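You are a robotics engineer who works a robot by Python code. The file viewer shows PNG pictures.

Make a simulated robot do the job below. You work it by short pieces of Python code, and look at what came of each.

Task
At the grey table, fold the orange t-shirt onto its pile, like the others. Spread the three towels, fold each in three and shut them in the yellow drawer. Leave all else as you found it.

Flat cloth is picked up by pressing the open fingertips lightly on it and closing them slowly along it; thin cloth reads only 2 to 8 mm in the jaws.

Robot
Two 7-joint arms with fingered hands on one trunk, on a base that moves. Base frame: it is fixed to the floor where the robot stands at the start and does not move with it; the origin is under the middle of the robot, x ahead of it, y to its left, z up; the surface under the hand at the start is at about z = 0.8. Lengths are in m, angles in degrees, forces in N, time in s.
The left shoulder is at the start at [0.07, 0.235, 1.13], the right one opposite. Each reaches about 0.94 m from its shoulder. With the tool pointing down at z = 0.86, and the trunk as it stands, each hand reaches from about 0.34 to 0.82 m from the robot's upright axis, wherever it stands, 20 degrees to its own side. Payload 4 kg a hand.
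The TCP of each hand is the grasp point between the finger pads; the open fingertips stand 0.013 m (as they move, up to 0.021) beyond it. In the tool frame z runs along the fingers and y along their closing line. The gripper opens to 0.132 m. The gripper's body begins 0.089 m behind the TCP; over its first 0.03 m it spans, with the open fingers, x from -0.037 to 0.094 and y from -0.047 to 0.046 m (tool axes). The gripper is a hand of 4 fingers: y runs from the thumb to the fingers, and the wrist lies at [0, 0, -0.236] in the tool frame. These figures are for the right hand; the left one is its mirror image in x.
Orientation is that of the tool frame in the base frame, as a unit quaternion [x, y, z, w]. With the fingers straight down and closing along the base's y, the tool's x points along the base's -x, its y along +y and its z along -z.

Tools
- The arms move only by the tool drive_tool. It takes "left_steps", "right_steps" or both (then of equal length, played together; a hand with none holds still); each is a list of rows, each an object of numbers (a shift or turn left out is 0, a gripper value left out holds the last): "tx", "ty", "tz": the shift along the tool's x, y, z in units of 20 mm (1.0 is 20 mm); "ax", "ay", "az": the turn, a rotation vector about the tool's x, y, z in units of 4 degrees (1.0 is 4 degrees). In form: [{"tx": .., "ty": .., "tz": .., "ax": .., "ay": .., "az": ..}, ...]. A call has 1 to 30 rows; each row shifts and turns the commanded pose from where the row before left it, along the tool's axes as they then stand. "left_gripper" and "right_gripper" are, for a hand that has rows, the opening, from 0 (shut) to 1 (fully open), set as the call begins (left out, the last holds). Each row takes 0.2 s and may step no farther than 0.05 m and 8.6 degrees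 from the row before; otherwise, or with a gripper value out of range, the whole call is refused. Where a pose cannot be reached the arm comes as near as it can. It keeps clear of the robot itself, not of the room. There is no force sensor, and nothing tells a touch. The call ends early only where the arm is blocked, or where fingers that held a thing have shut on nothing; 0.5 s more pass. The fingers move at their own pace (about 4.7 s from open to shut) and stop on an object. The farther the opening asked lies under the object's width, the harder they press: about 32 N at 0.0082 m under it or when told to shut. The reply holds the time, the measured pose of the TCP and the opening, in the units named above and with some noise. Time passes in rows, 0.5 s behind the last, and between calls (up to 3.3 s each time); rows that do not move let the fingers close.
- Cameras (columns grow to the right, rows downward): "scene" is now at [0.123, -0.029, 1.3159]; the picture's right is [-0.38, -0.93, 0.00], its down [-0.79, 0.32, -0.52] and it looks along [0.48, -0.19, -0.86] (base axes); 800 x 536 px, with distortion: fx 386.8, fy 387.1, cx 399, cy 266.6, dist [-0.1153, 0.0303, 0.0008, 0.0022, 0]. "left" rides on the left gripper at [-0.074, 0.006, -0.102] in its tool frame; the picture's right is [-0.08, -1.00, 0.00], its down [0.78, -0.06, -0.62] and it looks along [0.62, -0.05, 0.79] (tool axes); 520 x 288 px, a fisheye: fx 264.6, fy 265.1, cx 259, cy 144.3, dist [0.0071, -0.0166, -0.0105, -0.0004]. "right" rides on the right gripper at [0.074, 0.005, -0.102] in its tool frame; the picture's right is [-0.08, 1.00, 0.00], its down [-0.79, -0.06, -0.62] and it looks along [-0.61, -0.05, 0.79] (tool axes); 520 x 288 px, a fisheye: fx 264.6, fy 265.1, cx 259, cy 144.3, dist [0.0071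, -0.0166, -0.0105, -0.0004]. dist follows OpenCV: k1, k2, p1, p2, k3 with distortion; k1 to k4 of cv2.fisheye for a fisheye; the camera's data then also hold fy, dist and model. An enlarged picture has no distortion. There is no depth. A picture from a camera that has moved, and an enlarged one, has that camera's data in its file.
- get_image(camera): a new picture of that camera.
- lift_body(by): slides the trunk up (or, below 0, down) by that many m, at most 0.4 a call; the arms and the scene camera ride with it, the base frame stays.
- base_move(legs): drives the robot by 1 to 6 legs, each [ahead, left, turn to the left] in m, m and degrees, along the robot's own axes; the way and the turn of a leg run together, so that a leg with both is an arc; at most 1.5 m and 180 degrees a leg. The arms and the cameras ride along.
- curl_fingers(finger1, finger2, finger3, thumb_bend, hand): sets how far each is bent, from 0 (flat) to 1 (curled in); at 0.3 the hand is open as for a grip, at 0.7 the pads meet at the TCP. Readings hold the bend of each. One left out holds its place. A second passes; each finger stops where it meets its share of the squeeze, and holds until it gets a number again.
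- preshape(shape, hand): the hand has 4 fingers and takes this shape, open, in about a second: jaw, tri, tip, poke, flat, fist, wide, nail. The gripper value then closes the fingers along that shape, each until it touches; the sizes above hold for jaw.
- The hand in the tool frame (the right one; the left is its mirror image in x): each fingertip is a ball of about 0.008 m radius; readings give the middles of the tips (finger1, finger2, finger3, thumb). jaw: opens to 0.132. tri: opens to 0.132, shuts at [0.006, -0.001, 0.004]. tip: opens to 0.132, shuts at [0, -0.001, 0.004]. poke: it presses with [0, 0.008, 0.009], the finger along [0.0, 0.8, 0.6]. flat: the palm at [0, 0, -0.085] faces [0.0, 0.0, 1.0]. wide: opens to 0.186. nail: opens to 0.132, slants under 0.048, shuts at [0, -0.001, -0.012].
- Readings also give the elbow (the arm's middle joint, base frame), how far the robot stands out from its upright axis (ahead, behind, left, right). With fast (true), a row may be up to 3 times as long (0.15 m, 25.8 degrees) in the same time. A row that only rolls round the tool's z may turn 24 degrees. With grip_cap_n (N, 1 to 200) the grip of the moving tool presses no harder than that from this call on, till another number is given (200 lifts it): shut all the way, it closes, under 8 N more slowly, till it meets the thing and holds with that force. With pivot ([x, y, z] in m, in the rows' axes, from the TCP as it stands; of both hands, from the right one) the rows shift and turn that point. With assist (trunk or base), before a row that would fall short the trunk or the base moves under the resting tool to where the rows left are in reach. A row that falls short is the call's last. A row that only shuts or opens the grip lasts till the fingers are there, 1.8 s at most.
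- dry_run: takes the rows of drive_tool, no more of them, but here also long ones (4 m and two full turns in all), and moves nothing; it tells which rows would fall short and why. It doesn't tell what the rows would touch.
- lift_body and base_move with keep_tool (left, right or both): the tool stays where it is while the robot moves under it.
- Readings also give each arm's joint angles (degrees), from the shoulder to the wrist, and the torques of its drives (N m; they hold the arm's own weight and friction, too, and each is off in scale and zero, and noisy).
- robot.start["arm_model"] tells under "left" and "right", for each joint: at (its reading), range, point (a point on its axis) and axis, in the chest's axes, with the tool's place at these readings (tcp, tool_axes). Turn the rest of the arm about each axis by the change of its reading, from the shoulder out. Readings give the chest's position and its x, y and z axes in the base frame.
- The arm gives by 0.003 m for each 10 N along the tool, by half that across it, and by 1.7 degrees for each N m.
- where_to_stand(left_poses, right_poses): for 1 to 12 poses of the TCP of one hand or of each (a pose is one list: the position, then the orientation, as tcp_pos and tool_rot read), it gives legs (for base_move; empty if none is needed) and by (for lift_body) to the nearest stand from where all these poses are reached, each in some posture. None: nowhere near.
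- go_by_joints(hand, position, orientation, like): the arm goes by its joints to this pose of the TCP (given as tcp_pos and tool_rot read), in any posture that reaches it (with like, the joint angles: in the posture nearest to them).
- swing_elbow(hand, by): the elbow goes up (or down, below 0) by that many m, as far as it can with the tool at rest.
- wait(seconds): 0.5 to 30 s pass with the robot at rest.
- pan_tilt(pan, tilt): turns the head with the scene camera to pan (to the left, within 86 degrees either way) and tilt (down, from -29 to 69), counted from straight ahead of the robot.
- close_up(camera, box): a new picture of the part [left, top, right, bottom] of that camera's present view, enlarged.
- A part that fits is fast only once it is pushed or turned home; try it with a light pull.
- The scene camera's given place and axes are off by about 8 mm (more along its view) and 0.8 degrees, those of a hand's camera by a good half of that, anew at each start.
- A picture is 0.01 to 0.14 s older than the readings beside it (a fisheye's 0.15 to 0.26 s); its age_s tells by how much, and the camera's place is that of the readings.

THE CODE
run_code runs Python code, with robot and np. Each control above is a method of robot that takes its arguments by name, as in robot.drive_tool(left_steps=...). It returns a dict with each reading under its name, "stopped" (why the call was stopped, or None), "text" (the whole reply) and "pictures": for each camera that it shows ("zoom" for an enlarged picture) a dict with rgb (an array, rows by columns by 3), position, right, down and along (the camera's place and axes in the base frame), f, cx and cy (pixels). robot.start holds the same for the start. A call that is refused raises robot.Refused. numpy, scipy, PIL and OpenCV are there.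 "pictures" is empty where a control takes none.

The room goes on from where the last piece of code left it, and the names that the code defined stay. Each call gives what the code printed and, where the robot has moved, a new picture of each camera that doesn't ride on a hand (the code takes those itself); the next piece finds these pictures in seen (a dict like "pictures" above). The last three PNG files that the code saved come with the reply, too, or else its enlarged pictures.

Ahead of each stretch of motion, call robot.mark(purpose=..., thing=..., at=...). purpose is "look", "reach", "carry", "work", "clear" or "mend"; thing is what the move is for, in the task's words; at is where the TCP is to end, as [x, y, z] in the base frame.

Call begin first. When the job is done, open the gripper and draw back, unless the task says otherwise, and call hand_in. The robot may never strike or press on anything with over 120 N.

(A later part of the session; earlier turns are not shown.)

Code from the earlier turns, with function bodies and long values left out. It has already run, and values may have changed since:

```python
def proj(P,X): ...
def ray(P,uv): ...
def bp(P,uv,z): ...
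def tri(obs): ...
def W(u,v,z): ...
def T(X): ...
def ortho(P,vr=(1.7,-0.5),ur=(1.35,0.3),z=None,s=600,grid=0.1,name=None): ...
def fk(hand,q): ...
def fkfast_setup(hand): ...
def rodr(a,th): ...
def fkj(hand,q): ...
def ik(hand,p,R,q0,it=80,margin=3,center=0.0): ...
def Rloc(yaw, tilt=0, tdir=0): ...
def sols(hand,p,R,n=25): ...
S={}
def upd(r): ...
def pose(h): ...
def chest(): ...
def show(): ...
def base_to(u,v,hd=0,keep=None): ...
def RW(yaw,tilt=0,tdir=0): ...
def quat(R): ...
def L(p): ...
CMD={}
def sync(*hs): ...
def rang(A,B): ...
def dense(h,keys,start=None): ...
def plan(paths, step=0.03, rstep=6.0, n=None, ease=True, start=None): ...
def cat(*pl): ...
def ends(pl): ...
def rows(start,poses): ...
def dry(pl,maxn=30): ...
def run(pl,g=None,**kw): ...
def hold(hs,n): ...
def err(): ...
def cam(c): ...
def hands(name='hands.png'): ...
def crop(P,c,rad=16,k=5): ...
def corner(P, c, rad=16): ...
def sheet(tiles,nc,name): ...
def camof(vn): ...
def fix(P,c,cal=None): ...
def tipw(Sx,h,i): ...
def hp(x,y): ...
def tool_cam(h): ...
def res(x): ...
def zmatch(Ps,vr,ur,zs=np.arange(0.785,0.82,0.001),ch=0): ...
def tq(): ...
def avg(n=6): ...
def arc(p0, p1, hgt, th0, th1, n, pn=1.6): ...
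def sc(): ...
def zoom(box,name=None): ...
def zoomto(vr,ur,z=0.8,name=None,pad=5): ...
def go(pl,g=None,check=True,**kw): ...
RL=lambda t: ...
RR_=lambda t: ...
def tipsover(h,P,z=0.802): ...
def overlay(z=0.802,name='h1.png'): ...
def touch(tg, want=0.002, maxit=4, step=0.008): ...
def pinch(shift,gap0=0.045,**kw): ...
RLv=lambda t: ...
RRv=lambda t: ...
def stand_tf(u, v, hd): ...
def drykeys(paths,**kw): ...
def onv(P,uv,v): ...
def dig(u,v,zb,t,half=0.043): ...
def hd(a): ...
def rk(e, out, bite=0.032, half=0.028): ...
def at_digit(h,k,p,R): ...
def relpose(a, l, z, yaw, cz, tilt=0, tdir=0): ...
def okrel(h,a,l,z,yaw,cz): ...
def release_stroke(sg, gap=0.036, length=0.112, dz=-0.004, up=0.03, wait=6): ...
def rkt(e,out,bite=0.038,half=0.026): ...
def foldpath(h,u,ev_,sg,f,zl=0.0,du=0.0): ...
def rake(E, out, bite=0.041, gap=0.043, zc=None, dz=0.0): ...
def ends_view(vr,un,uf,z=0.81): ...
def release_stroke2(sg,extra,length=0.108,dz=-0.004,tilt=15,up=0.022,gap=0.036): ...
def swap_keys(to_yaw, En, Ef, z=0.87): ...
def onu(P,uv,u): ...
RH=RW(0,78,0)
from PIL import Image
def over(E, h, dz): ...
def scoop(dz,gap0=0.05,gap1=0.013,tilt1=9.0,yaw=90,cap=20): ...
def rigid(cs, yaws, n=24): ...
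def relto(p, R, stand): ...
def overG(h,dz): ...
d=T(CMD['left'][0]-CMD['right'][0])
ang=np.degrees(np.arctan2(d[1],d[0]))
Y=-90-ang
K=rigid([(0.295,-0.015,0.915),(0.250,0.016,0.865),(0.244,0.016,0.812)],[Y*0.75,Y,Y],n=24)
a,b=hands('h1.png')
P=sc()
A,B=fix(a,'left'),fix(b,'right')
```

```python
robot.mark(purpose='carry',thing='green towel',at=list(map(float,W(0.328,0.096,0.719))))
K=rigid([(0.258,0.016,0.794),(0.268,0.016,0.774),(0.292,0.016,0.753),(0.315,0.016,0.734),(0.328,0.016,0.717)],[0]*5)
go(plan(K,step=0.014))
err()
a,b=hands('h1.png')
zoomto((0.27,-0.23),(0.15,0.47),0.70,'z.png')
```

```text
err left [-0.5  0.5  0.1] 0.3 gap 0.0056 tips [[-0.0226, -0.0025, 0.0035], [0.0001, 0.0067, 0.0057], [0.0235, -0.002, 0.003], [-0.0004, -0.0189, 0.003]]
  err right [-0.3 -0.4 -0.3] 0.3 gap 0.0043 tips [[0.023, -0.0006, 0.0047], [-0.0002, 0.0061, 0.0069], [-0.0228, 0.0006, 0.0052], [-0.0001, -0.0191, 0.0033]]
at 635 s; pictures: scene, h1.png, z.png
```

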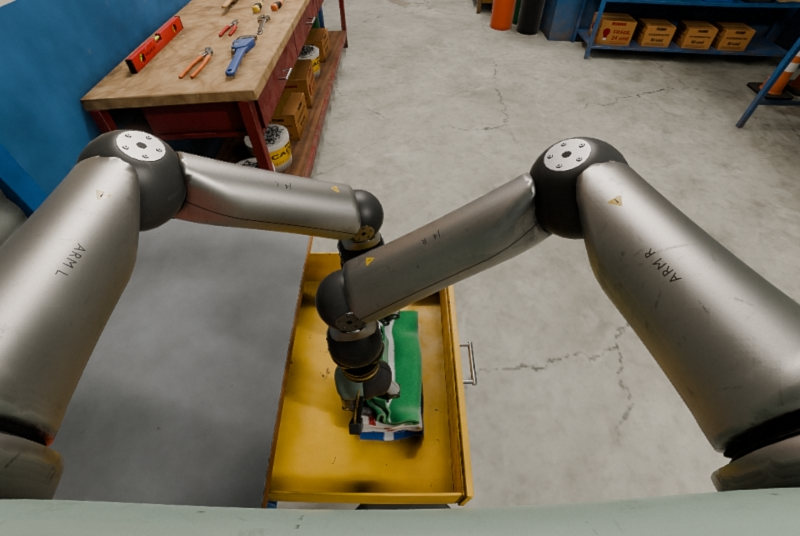

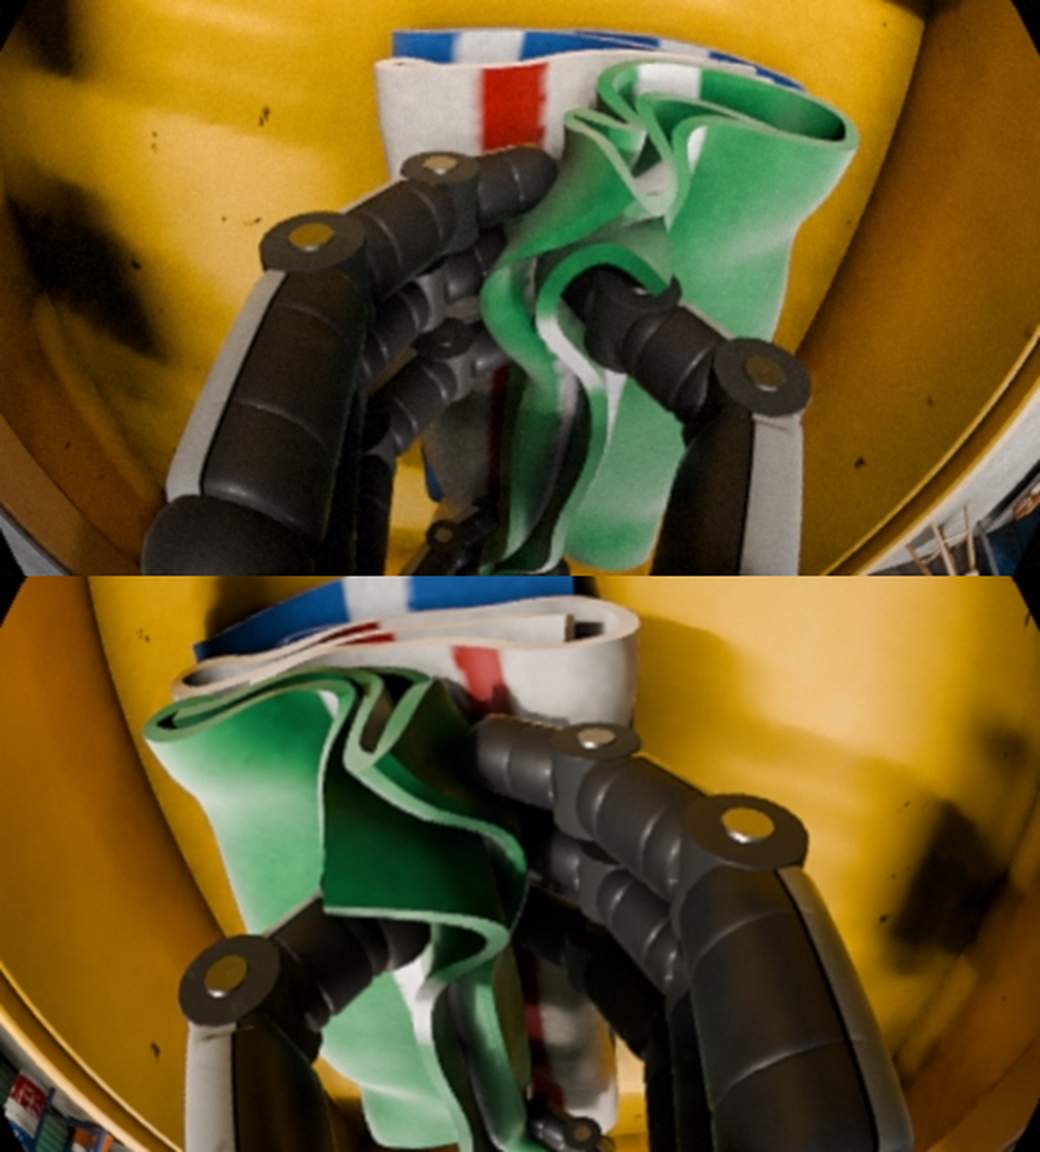

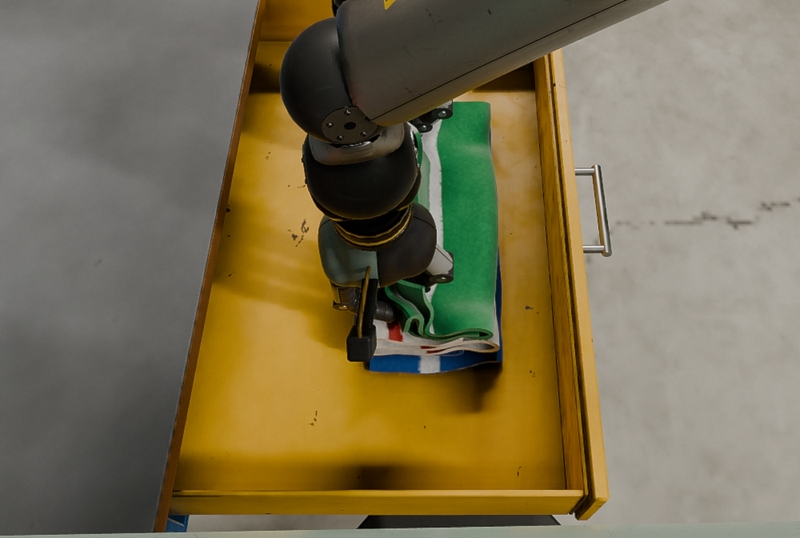

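```python
robot.mark(purpose='clear',thing='green towel',at=list(map(float,W(0.364,0.096,0.719))))
p1=plan({h:[CMD[h][0]+W(0.036,0,0)] for h in CMD},n=10,ease=False)
go(p1,g={'left':0.061,'right':0.061})
err()
a,b=hands('h1.png')
zoomto((0.27,-0.23),(0.15,0.47),0.70,'z.png')
```

```text
err left [0.1 0.3 0.4] 0.2 gap 0.0611 tips [[-0.023, 0.0393, 0.0052], [-0.0005, 0.0385, 0.005], [0.0229, 0.0391, 0.0044], [-0.0001, -0.0398, 0.0029]]
  err right [0.3 1.1 0.4] 0.3 gap 0.0611 tips [[0.0228, 0.0388, 0.0052], [-0.0005, 0.0394, 0.0051], [-0.0226, 0.0394, 0.0049], [-0.0005, -0.0396, 0.0049]]
at 637 s; pictures: scene, h1.png, z.png
```

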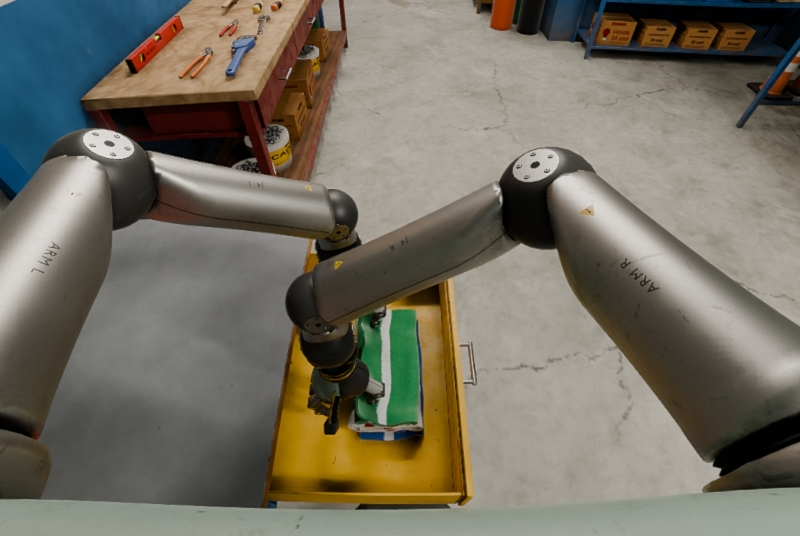

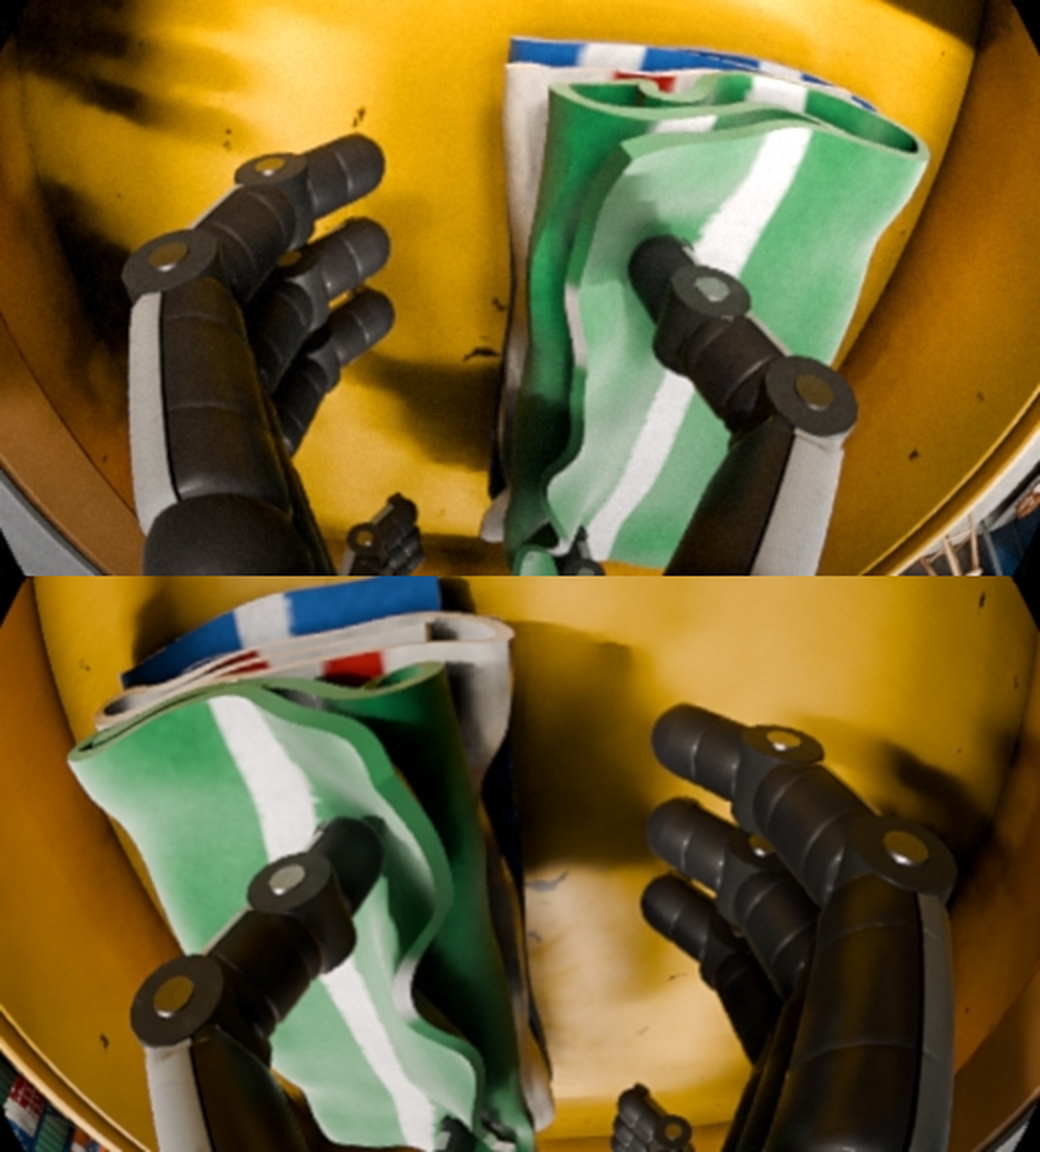

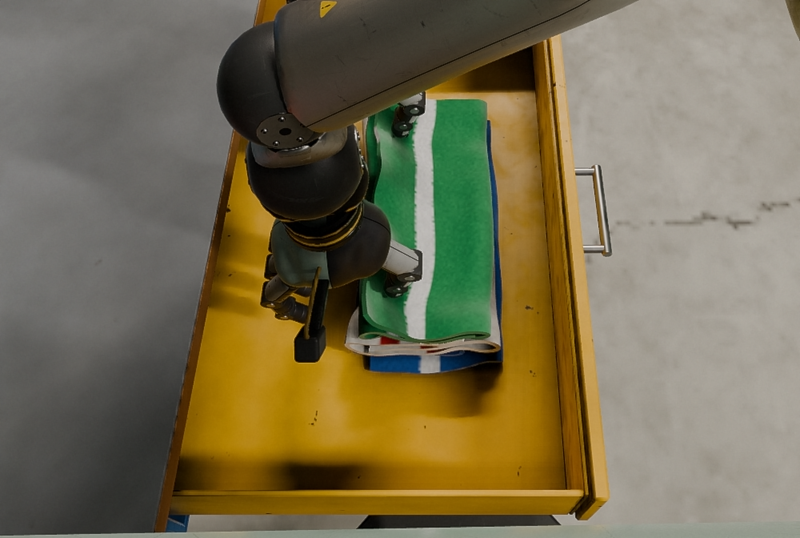

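```python
p1=plan({h:[CMD[h][0]+W(0.004,0,0.012),CMD[h][0]+W(0.006,0,0.055)] for h in CMD},step=0.014)
go(p1)
err()
a,b=hands('h1.png')
zoomto((0.2,-0.16),(0.2,0.42),0.70,'z.png')
```

```text
err left [ 0.2  0.3 -0. ] 0.3 gap 0.0611 tips [[-0.023, 0.0393, 0.0052], [-0.0005, 0.0385, 0.005], [0.0229, 0.0391, 0.0044], [-0.0001, -0.0398, 0.0029]]
  err right [-0.2 -0.3 -0.4] 0.3 gap 0.0611 tips [[0.0228, 0.0388, 0.0052], [-0.0005, 0.0394, 0.0051], [-0.0226, 0.0394, 0.0049], [-0.0005, -0.0396, 0.0049]]
at 639 s; pictures: scene, h1.png, z.png
```

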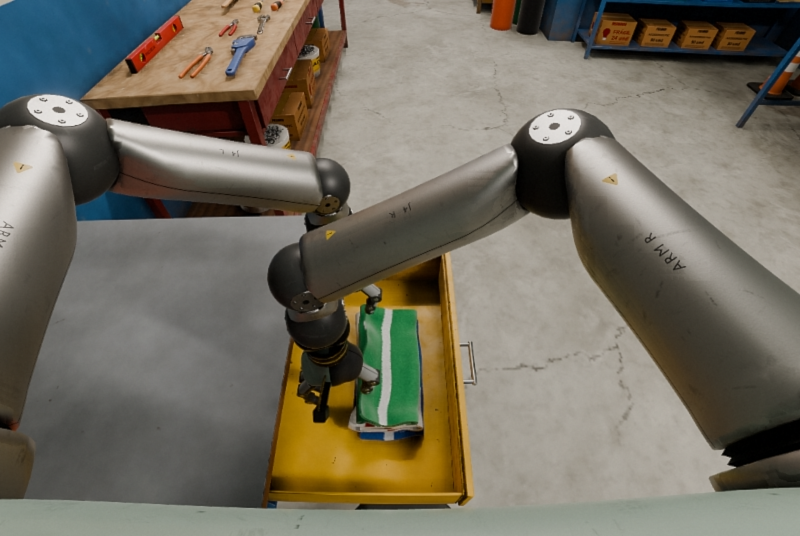

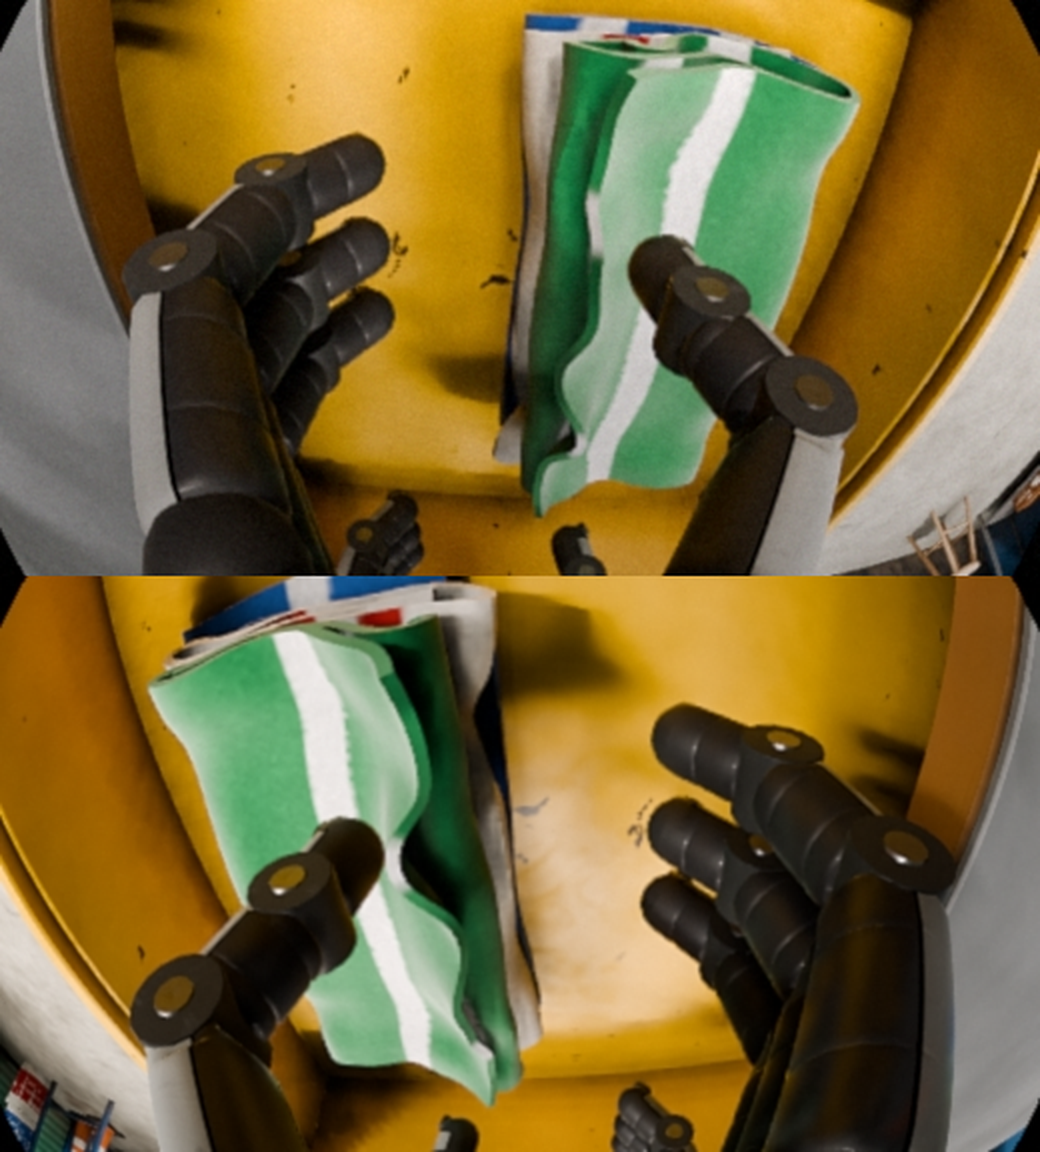

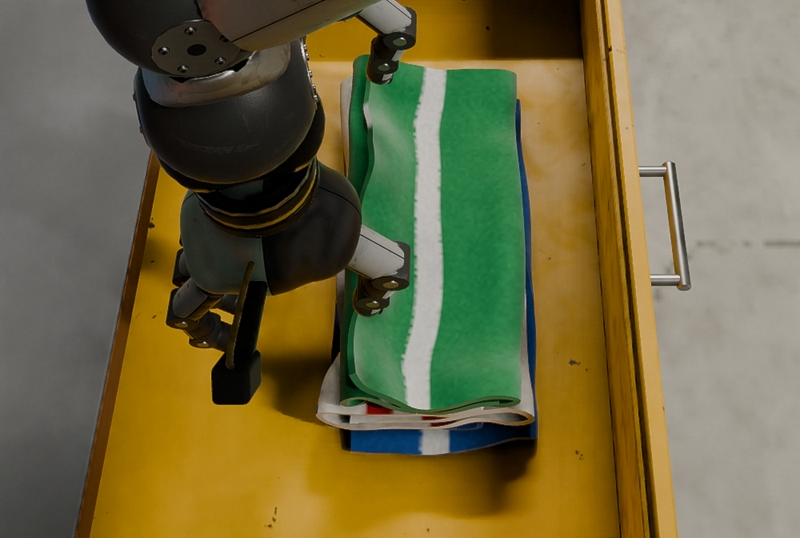

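```python
A,B=fix(a,'left'),fix(b,'right')
def t2(l,r):
    X,e=tri([(A,hp(*l)),(B,hp(*r))]); return T(X).round(4),np.round(e,4)
print('flap far corner',t2((630,72),(490,1102)))
print('flap near corner',t2((540,514),(385,672)))
print('pucker',t2((578,440),(392,860)))
print('stripe far',t2((738,69),(416,1066)))
print('stripe near',t2((597,480),(290,632)))
print('outer fold far',t2((855,98),(328,1060)))
print('outer fold near',t2((697,480),(152,686)))
print('first fold far',t2((565,43),(518,1080)))
print('first fold near',t2((523,490),(437,618)))
print('white near fold',t2((495,458),(495,592)))
for h in CMD: print(h,T(CMD[h][0]))
Image.fromarray(np.vstack([np.array(Image.fromarray(a['rgb'][0:110,250:450]).resize((1000,550),Image.LANCZOS)),np.array(Image.fromarray(b['rgb'][0:110,65:265]).resize((1000,550),Image.LANCZOS))])).save('c.png')
zoom([340,400,440,450],'z.png')
```

```text
flap far corner (array([ 0.3399, -0.1057,  0.7322]), array([0.0001, 0.0001]))
flap near corner (array([0.3387, 0.1281, 0.7364]), array([0.0003, 0.0003]))
pucker (array([0.3271, 0.0629, 0.7307]), array([0.0012, 0.0012]))
stripe far (array([ 0.295 , -0.107 ,  0.7065]), array([0.001, 0.001]))
stripe near (array([0.3006, 0.1392, 0.7064]), array([0.0006, 0.0006]))
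outer fold far (array([ 0.2381, -0.1064,  0.7033]), array([0.0027, 0.0027]))
outer fold near (array([0.2382, 0.1336, 0.7104]), array([0.0012, 0.0012]))
first fold far (array([ 0.3562, -0.1086,  0.7164]), array([0.0009, 0.0009]))
first fold near (array([0.3489, 0.1371, 0.7152]), array([0.0016, 0.0016]))
white near fold (array([0.3655, 0.1399, 0.6911]), array([0.0012, 0.0012]))
left [ 0.37   -0.0637  0.7693]
right [0.37   0.0957 0.7747]
at 639 s; pictures: c.png, z.png
```

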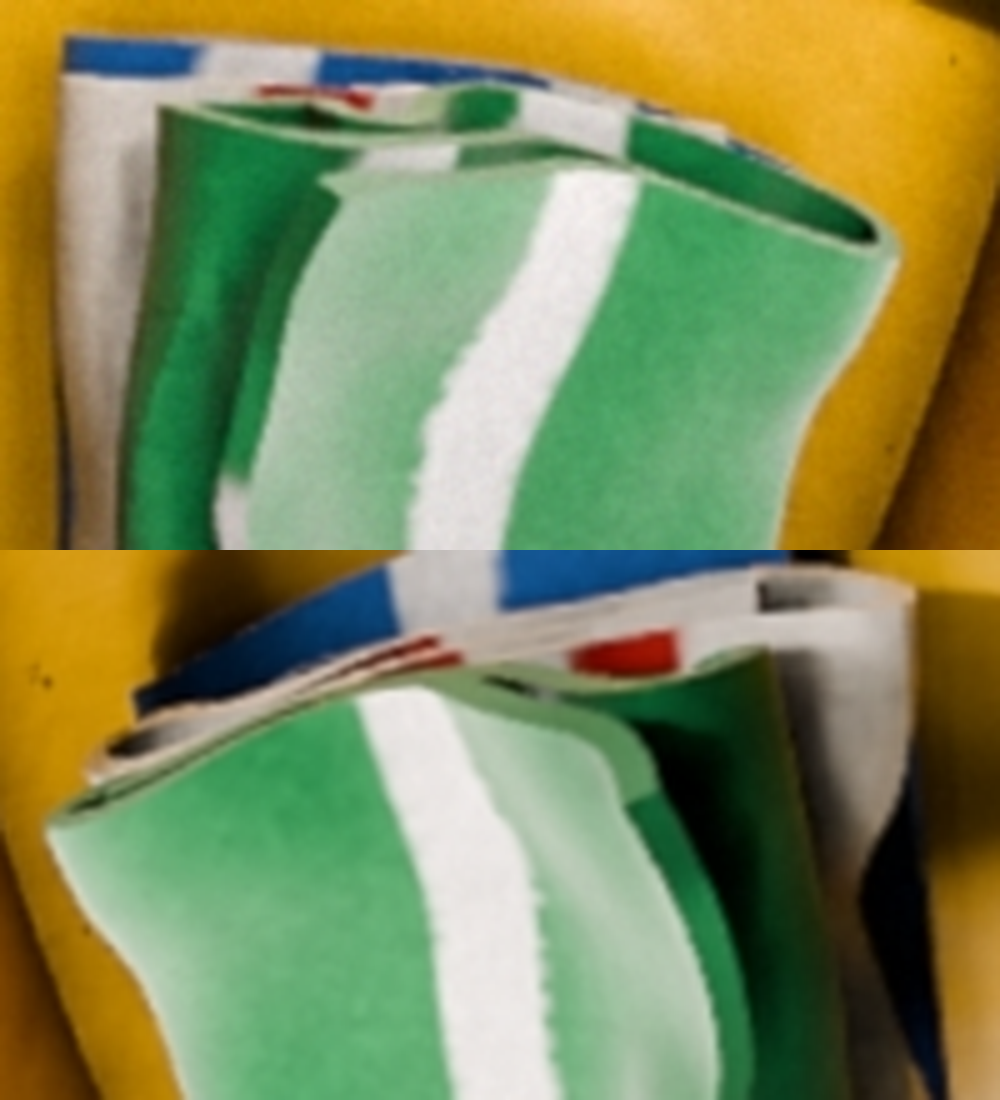

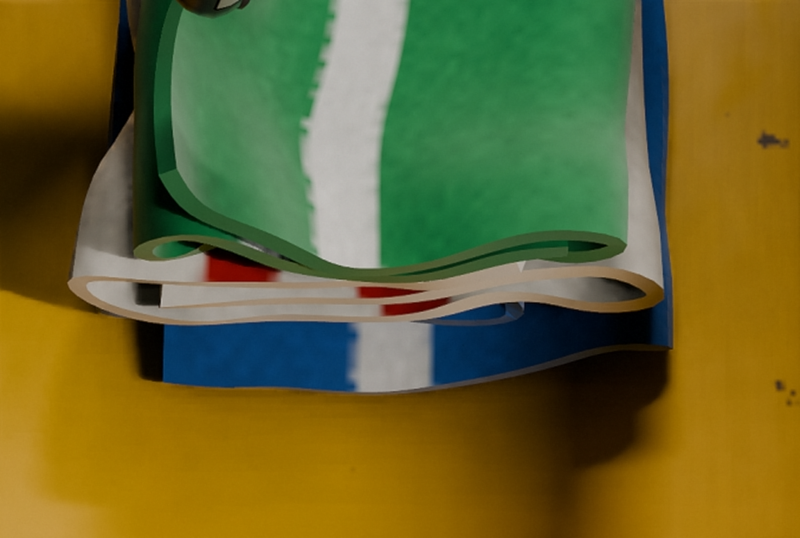

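```python
OFF={'left':0.007,'right':0.012}; V={'left':-0.064,'right':0.096}
Rs=RW(0,13,180)
def fk(h,u,z,R=Rs): return (at_digit(h,1,(u,V[h],z+OFF[h]),R),R)
ks={h:[fk(h,0.325,0.752),fk(h,0.298,0.730),fk(h,0.302,0.709)] for h in V}
k2={h:[fk(h,0.345,0.707),fk(h,0.368,0.711),fk(h,0.378,0.735),fk(h,0.380,0.76)] for h in V}
for h in V: print([T(k[0]).round(3).tolist() for k in ks[h]+k2[h]], T(ks[h][-1][0]+Rs@np.array(S[h+'_fingertips'][3])))
robot.mark(purpose='work',thing='green towel',at=list(map(float,k2['right'][-1][0])))
p1=plan(ks,step=0.02); p2=plan(k2,step=0.011,start=ends(p1),ease=False)
go(cat(p1,p2)); err()
a,b=hands('h1.png')
zoom([340,400,440,450],'z.png')
```

```text
[[0.289, -0.063, 0.773], [0.262, -0.064, 0.751], [0.266, -0.063, 0.73], [0.309, -0.064, 0.728], [0.332, -0.064, 0.732], [0.342, -0.064, 0.756], [0.344, -0.064, 0.781]] [ 0.2262 -0.0636  0.7357]
[[0.288, 0.097, 0.778], [0.261, 0.097, 0.756], [0.265, 0.097, 0.735], [0.308, 0.097, 0.733], [0.331, 0.097, 0.737], [0.341, 0.097, 0.761], [0.343, 0.097, 0.786]] [0.2251 0.096  0.739 ]
  err left [-0.2  0.5  0.5] 0.4 gap 0.0608 tips [[-0.0231, 0.0372, 0.0048], [-0.0005, 0.0385, 0.005], [0.0229, 0.0391, 0.0044], [-0.0001, -0.0398, 0.0029]]
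  err right [-0.1  0.9  0.3] 0.5 gap 0.0611 tips [[0.023, 0.0382, 0.0047], [-0.0005, 0.0394, 0.0051], [-0.0231, 0.0376, 0.0052], [-0.0005, -0.0396, 0.0049]]
at 643 s; pictures: scene, h1.png, z.png
```

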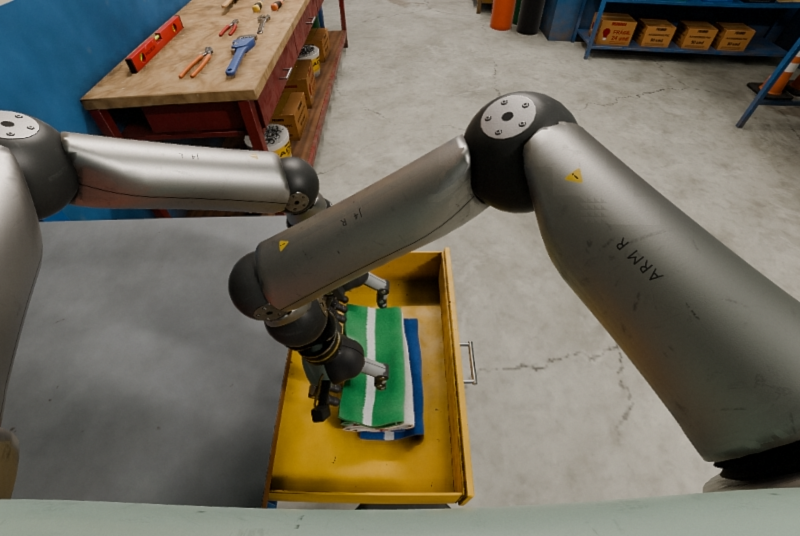

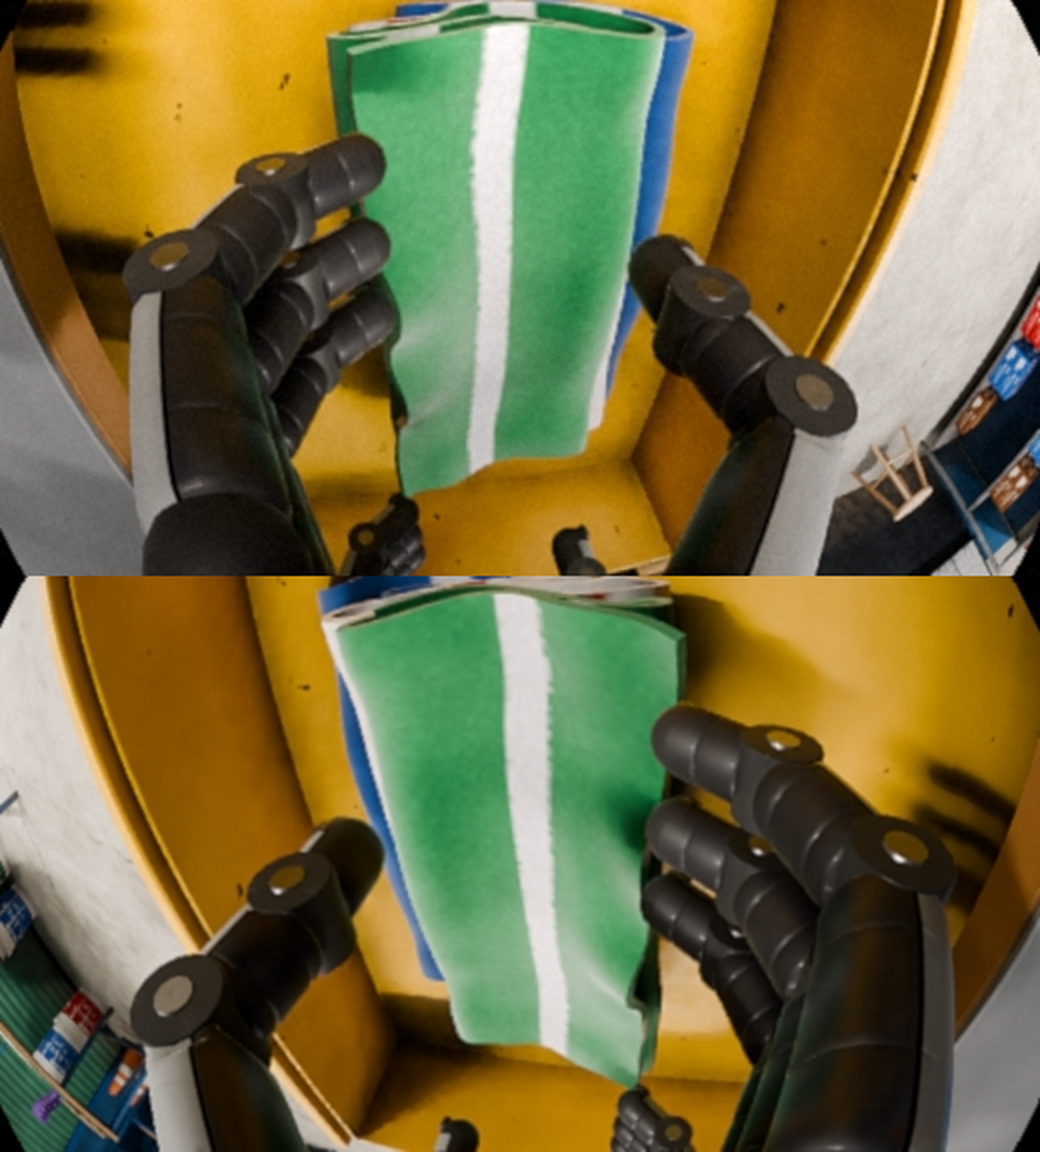

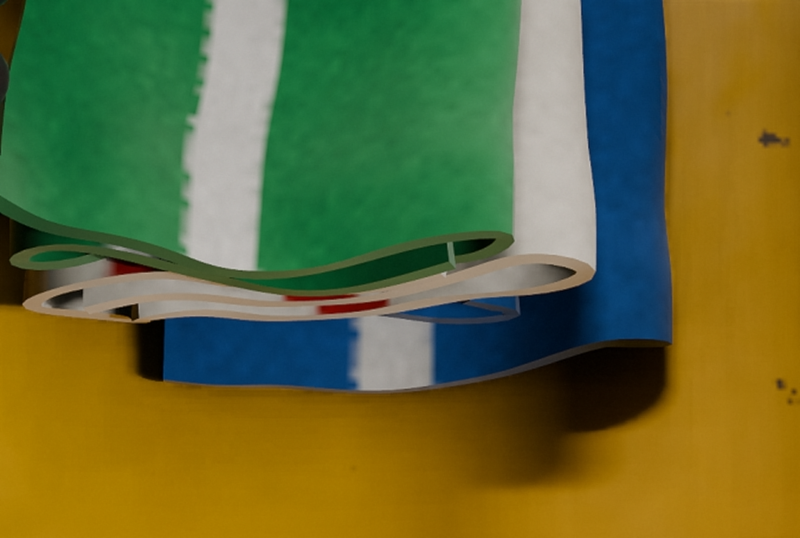

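```python
A,B=fix(a,'left'),fix(b,'right')
print('flap far corner',t2((350,52),(632,1086)))
print('flap near corner',t2((402,493),(683,634)))
print('stripe far',t2((507,25),(555,1049)))
print('stripe near',t2((481,468),(516,592)))
print('outer fold far',t2((663,32),(461,1040)))
print('outer fold near',t2((585,453),(338,630)))
print('first fold far',t2((329,35),(655,1062)))
zoom([332,398,432,448],'z.png')
Image.fromarray(np.vstack([np.array(Image.fromarray(a['rgb'][0:80,155:355]).resize((1000,400),Image.LANCZOS)),np.array(Image.fromarray(b['rgb'][0:80,150:350]).resize((1000,400),Image.LANCZOS))])).save('c.png')
P=sc()
Image.fromarray(ortho(P,(0.22,-0.18),(0.44,0.18),0.705,s=2600,grid=0.02)).save('o1.png')
```

```text
flap far corner (array([ 0.3818, -0.1044,  0.7279]), array([0.0003, 0.0003]))
flap near corner (array([0.3803, 0.1331, 0.7272]), array([0.0007, 0.0007]))
stripe far (array([ 0.3322, -0.1083,  0.7065]), array([0.0009, 0.0009]))
stripe near (array([0.3297, 0.1425, 0.7105]), array([0., 0.]))
outer fold far (array([ 0.2736, -0.111 ,  0.7085]), array([0., 0.]))
outer fold near (array([0.2649, 0.1357, 0.7151]), array([0.0006, 0.0006]))
first fold far (array([ 0.3918, -0.1063,  0.7088]), array([0.0018, 0.0018]))
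at 643 s; pictures: z.png, c.png, o1.png
```

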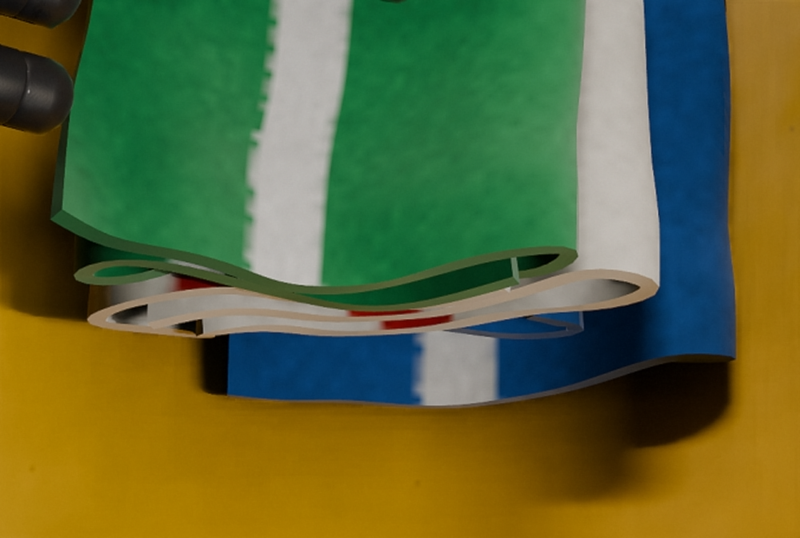

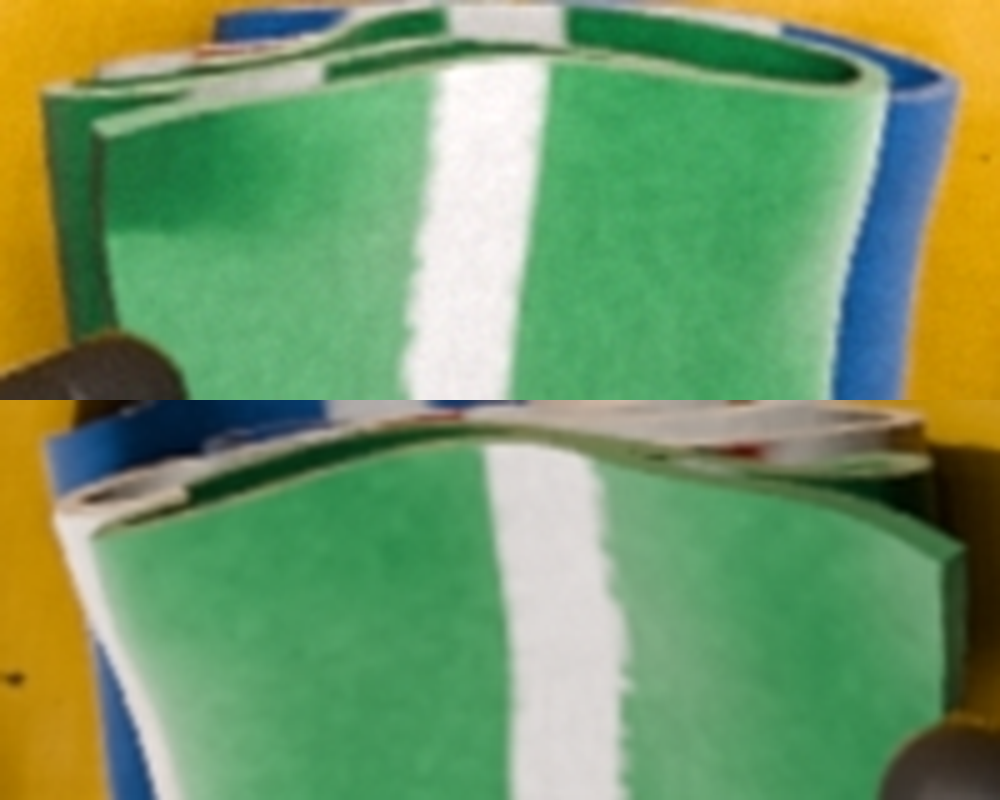

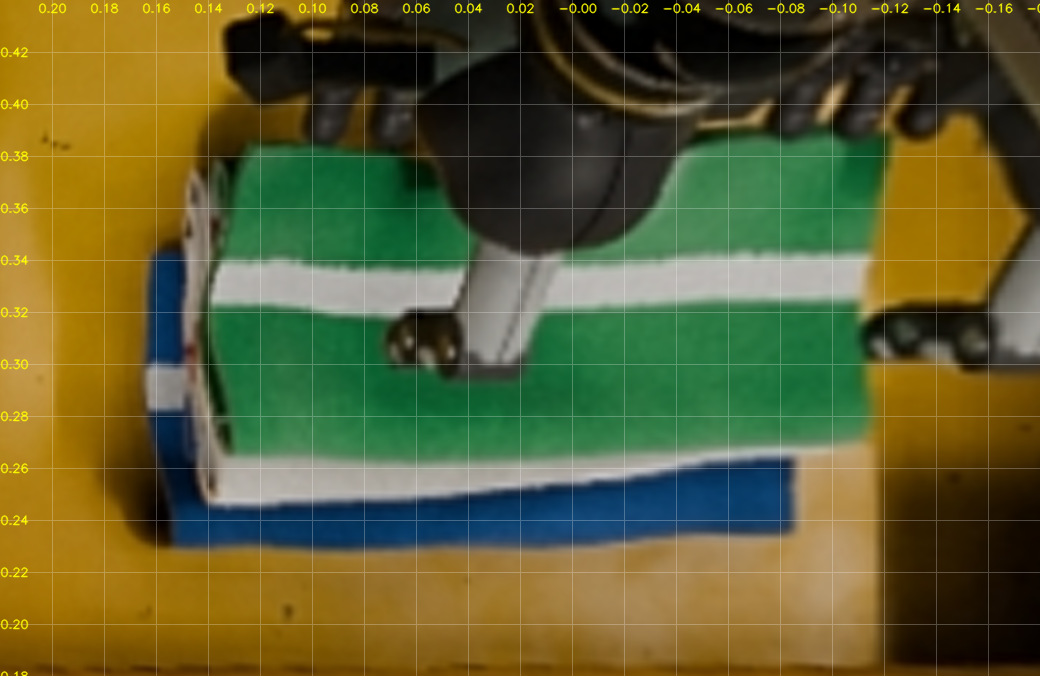

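```python
keys={'right':[(W(0.325,0.095,0.85),RW(0,2,180)),(W(0.20,0.06,0.865),RW(0,35,0)),(W(0.095,0.022,0.80),RW(0,68,0)),(W(0.082,0.013,0.73),RH),(W(0.098,0.013,0.7035),RH)],
      'left':[(W(0.345,-0.064,0.85),RW(0,8,180)),(W(0.41,-0.055,0.92),RW(0)),(W(0.49,-0.03,0.955),RW(0)),(W(0.515,-0.02,0.96),RW(0)),(W(0.52,-0.018,0.96),RW(0))]}
print(drykeys(keys))
k2={'right':keys['right']+[(W(0.436,0.013,0.7025),RH)],'left':keys['left']+[keys['left'][-1]]}
print(drykeys(k2))
print(T(RH[:,0]),T(RH[:,1]),T(RH[:,2]))
# handle as seen now
for px in [(471,343),(475,384)]:
    print(T(np.asarray(bp(P,np.array(px,float),0.704)).reshape(-1)))
```

```text
every row is in reach
every row is in reach
[-0.  1.  0.] [ 0.2079 -0.      0.9781] [ 0.9781  0.     -0.2079]
[ 0.1261 -0.0263  0.704 ]
[0.1276 0.0612 0.704 ]
at 643 s; pictures: scene
```

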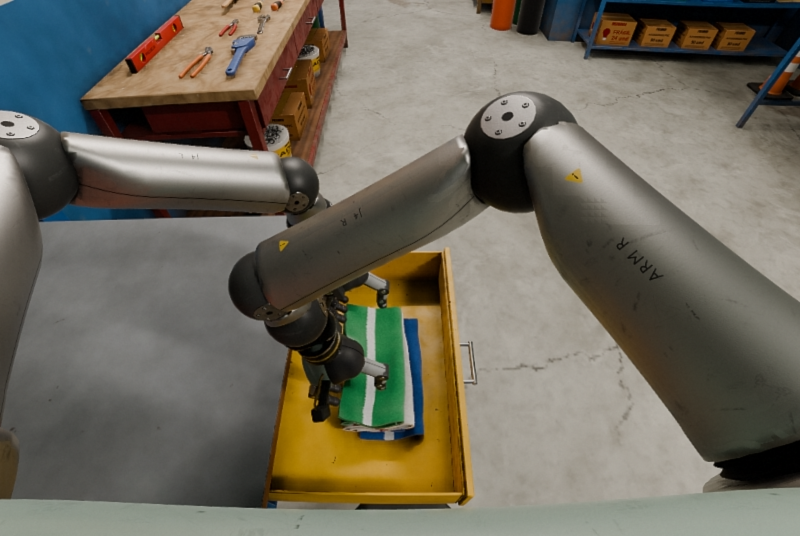

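```python
robot.mark(purpose='reach',thing='yellow drawer',at=list(map(float,W(0.098,0.013,0.7035))))
go(plan(keys,step=0.03,rstep=7),g={'right':0})
err(); show()
a,b=hands('h1.png')
zoomto((0.27,-0.23),(0.08,0.47),0.70,'z.png')
zoom([332,398,432,448],'z2.png')
```

```text
err left [-0.7 -0.2  0.1] 0.2 gap 0.0608 tips [[-0.0231, 0.0372, 0.0048], [-0.0005, 0.0385, 0.005], [0.0229, 0.0391, 0.0044], [-0.0001, -0.0398, 0.0029]]
  err right [-0.1 -0.2  0. ] 0.3 gap 0.0 tips [[0.0229, 0.0024, 0.0052], [0.0008, 0.0089, 0.0049], [-0.0227, 0.0028, 0.0057], [0.0001, -0.0048, 0.0022]]
t 648.1 base uv [0.2618 0.4675] hd -89.1 chest z 1.2188 out [0.59, 0.29, 0.54, 0.55]
  left [ 0.5193 -0.0182  0.9601] y [ 1. -0.  0.] z [ 0.  0. -1.] gap 0.0608 q [122.7, 44.2, -124.0, 113.6, -71.6, 16.8, -115.7] elb [0.73 0.17 1.35]
  right [0.0979 0.0128 0.7035] y [ 0.21 -0.    0.98] z [ 0.98  0.   -0.21] gap 0.0 q [47.8, 48.9, -107.1, 67.3, 10.0, 62.3, 45.1] elb [-0.21  0.21  1.04]
at 650 s; pictures: scene, h1.png, z.png, z2.png
```

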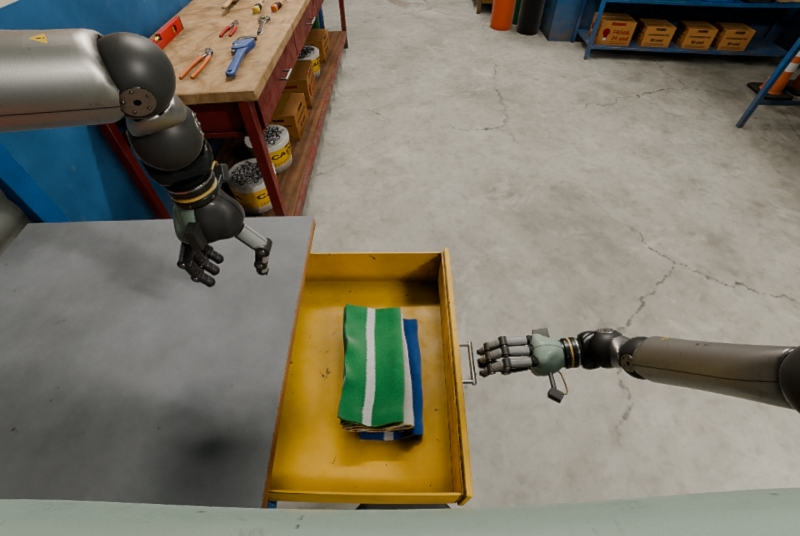

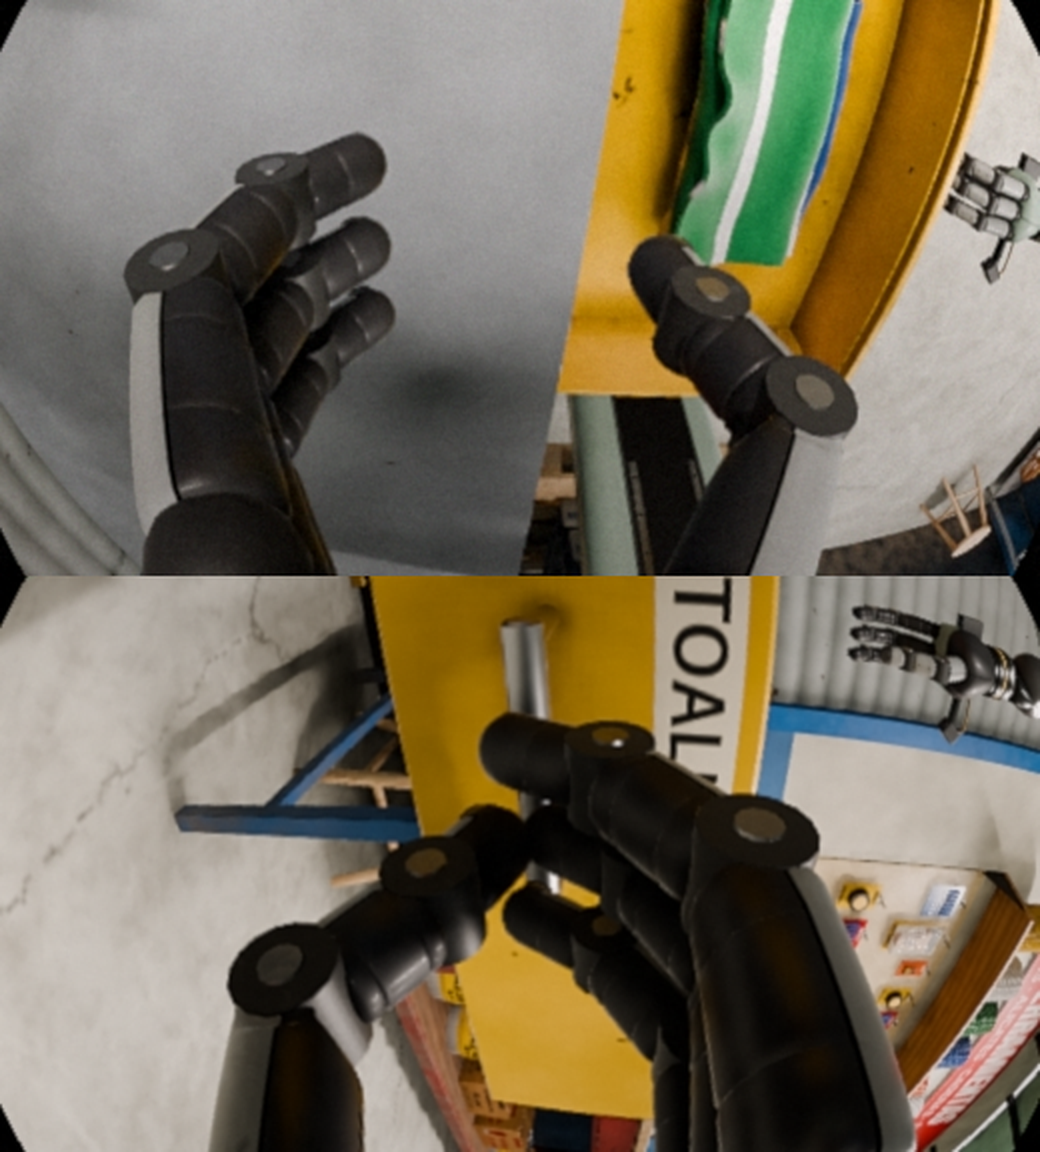

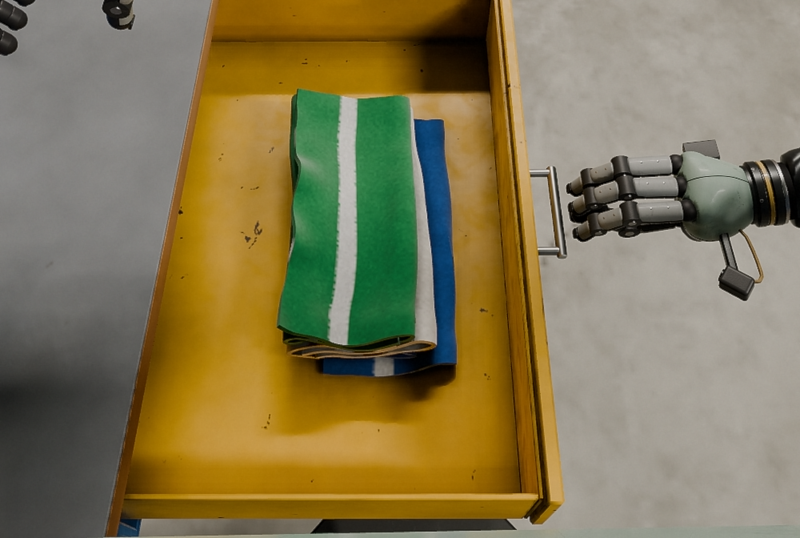

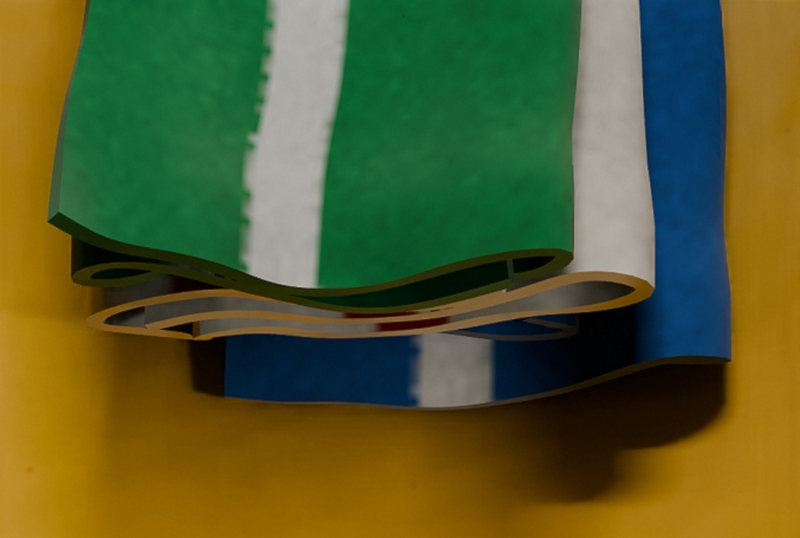

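```python
robot.mark(purpose='work',thing='yellow drawer',at=list(map(float,W(0.43,0.013,0.7035))))
us=[0.105,0.113,0.122,0.134,0.149]+list(np.arange(0.167,0.38,0.018))+[0.380,0.393,0.403,0.411,0.417,0.422,0.426]
print(np.round(us,3))
go({'right':[(W(u,0.013,0.7035),RH) for u in us]})
err()
a,b=hands('h1.png')
zoomto((0.30,-0.26),(0.25,0.55),0.72,'z.png')
```

```text
[0.105 0.113 0.122 0.134 0.149 0.167 0.185 0.203 0.221 0.239 0.257 0.275 0.293 0.311 0.329 0.347 0.365 0.38  0.393 0.403 0.411 0.417 0.422 0.426]
  err left [ 0.1 -0.2  0.1] 0.2 gap 0.0608 tips [[-0.0231, 0.0372, 0.0048], [-0.0005, 0.0385, 0.005], [0.0229, 0.0391, 0.0044], [-0.0001, -0.0398, 0.0029]]
  err right [-0.1  0.1  0. ] 0.1 gap 0.0 tips [[0.0234, 0.0009, 0.0038], [-0.0005, 0.0109, 0.0055], [-0.0229, 0.0014, 0.0031], [0.0001, -0.0048, 0.0022]]
at 655 s; pictures: scene, h1.png, z.png
```

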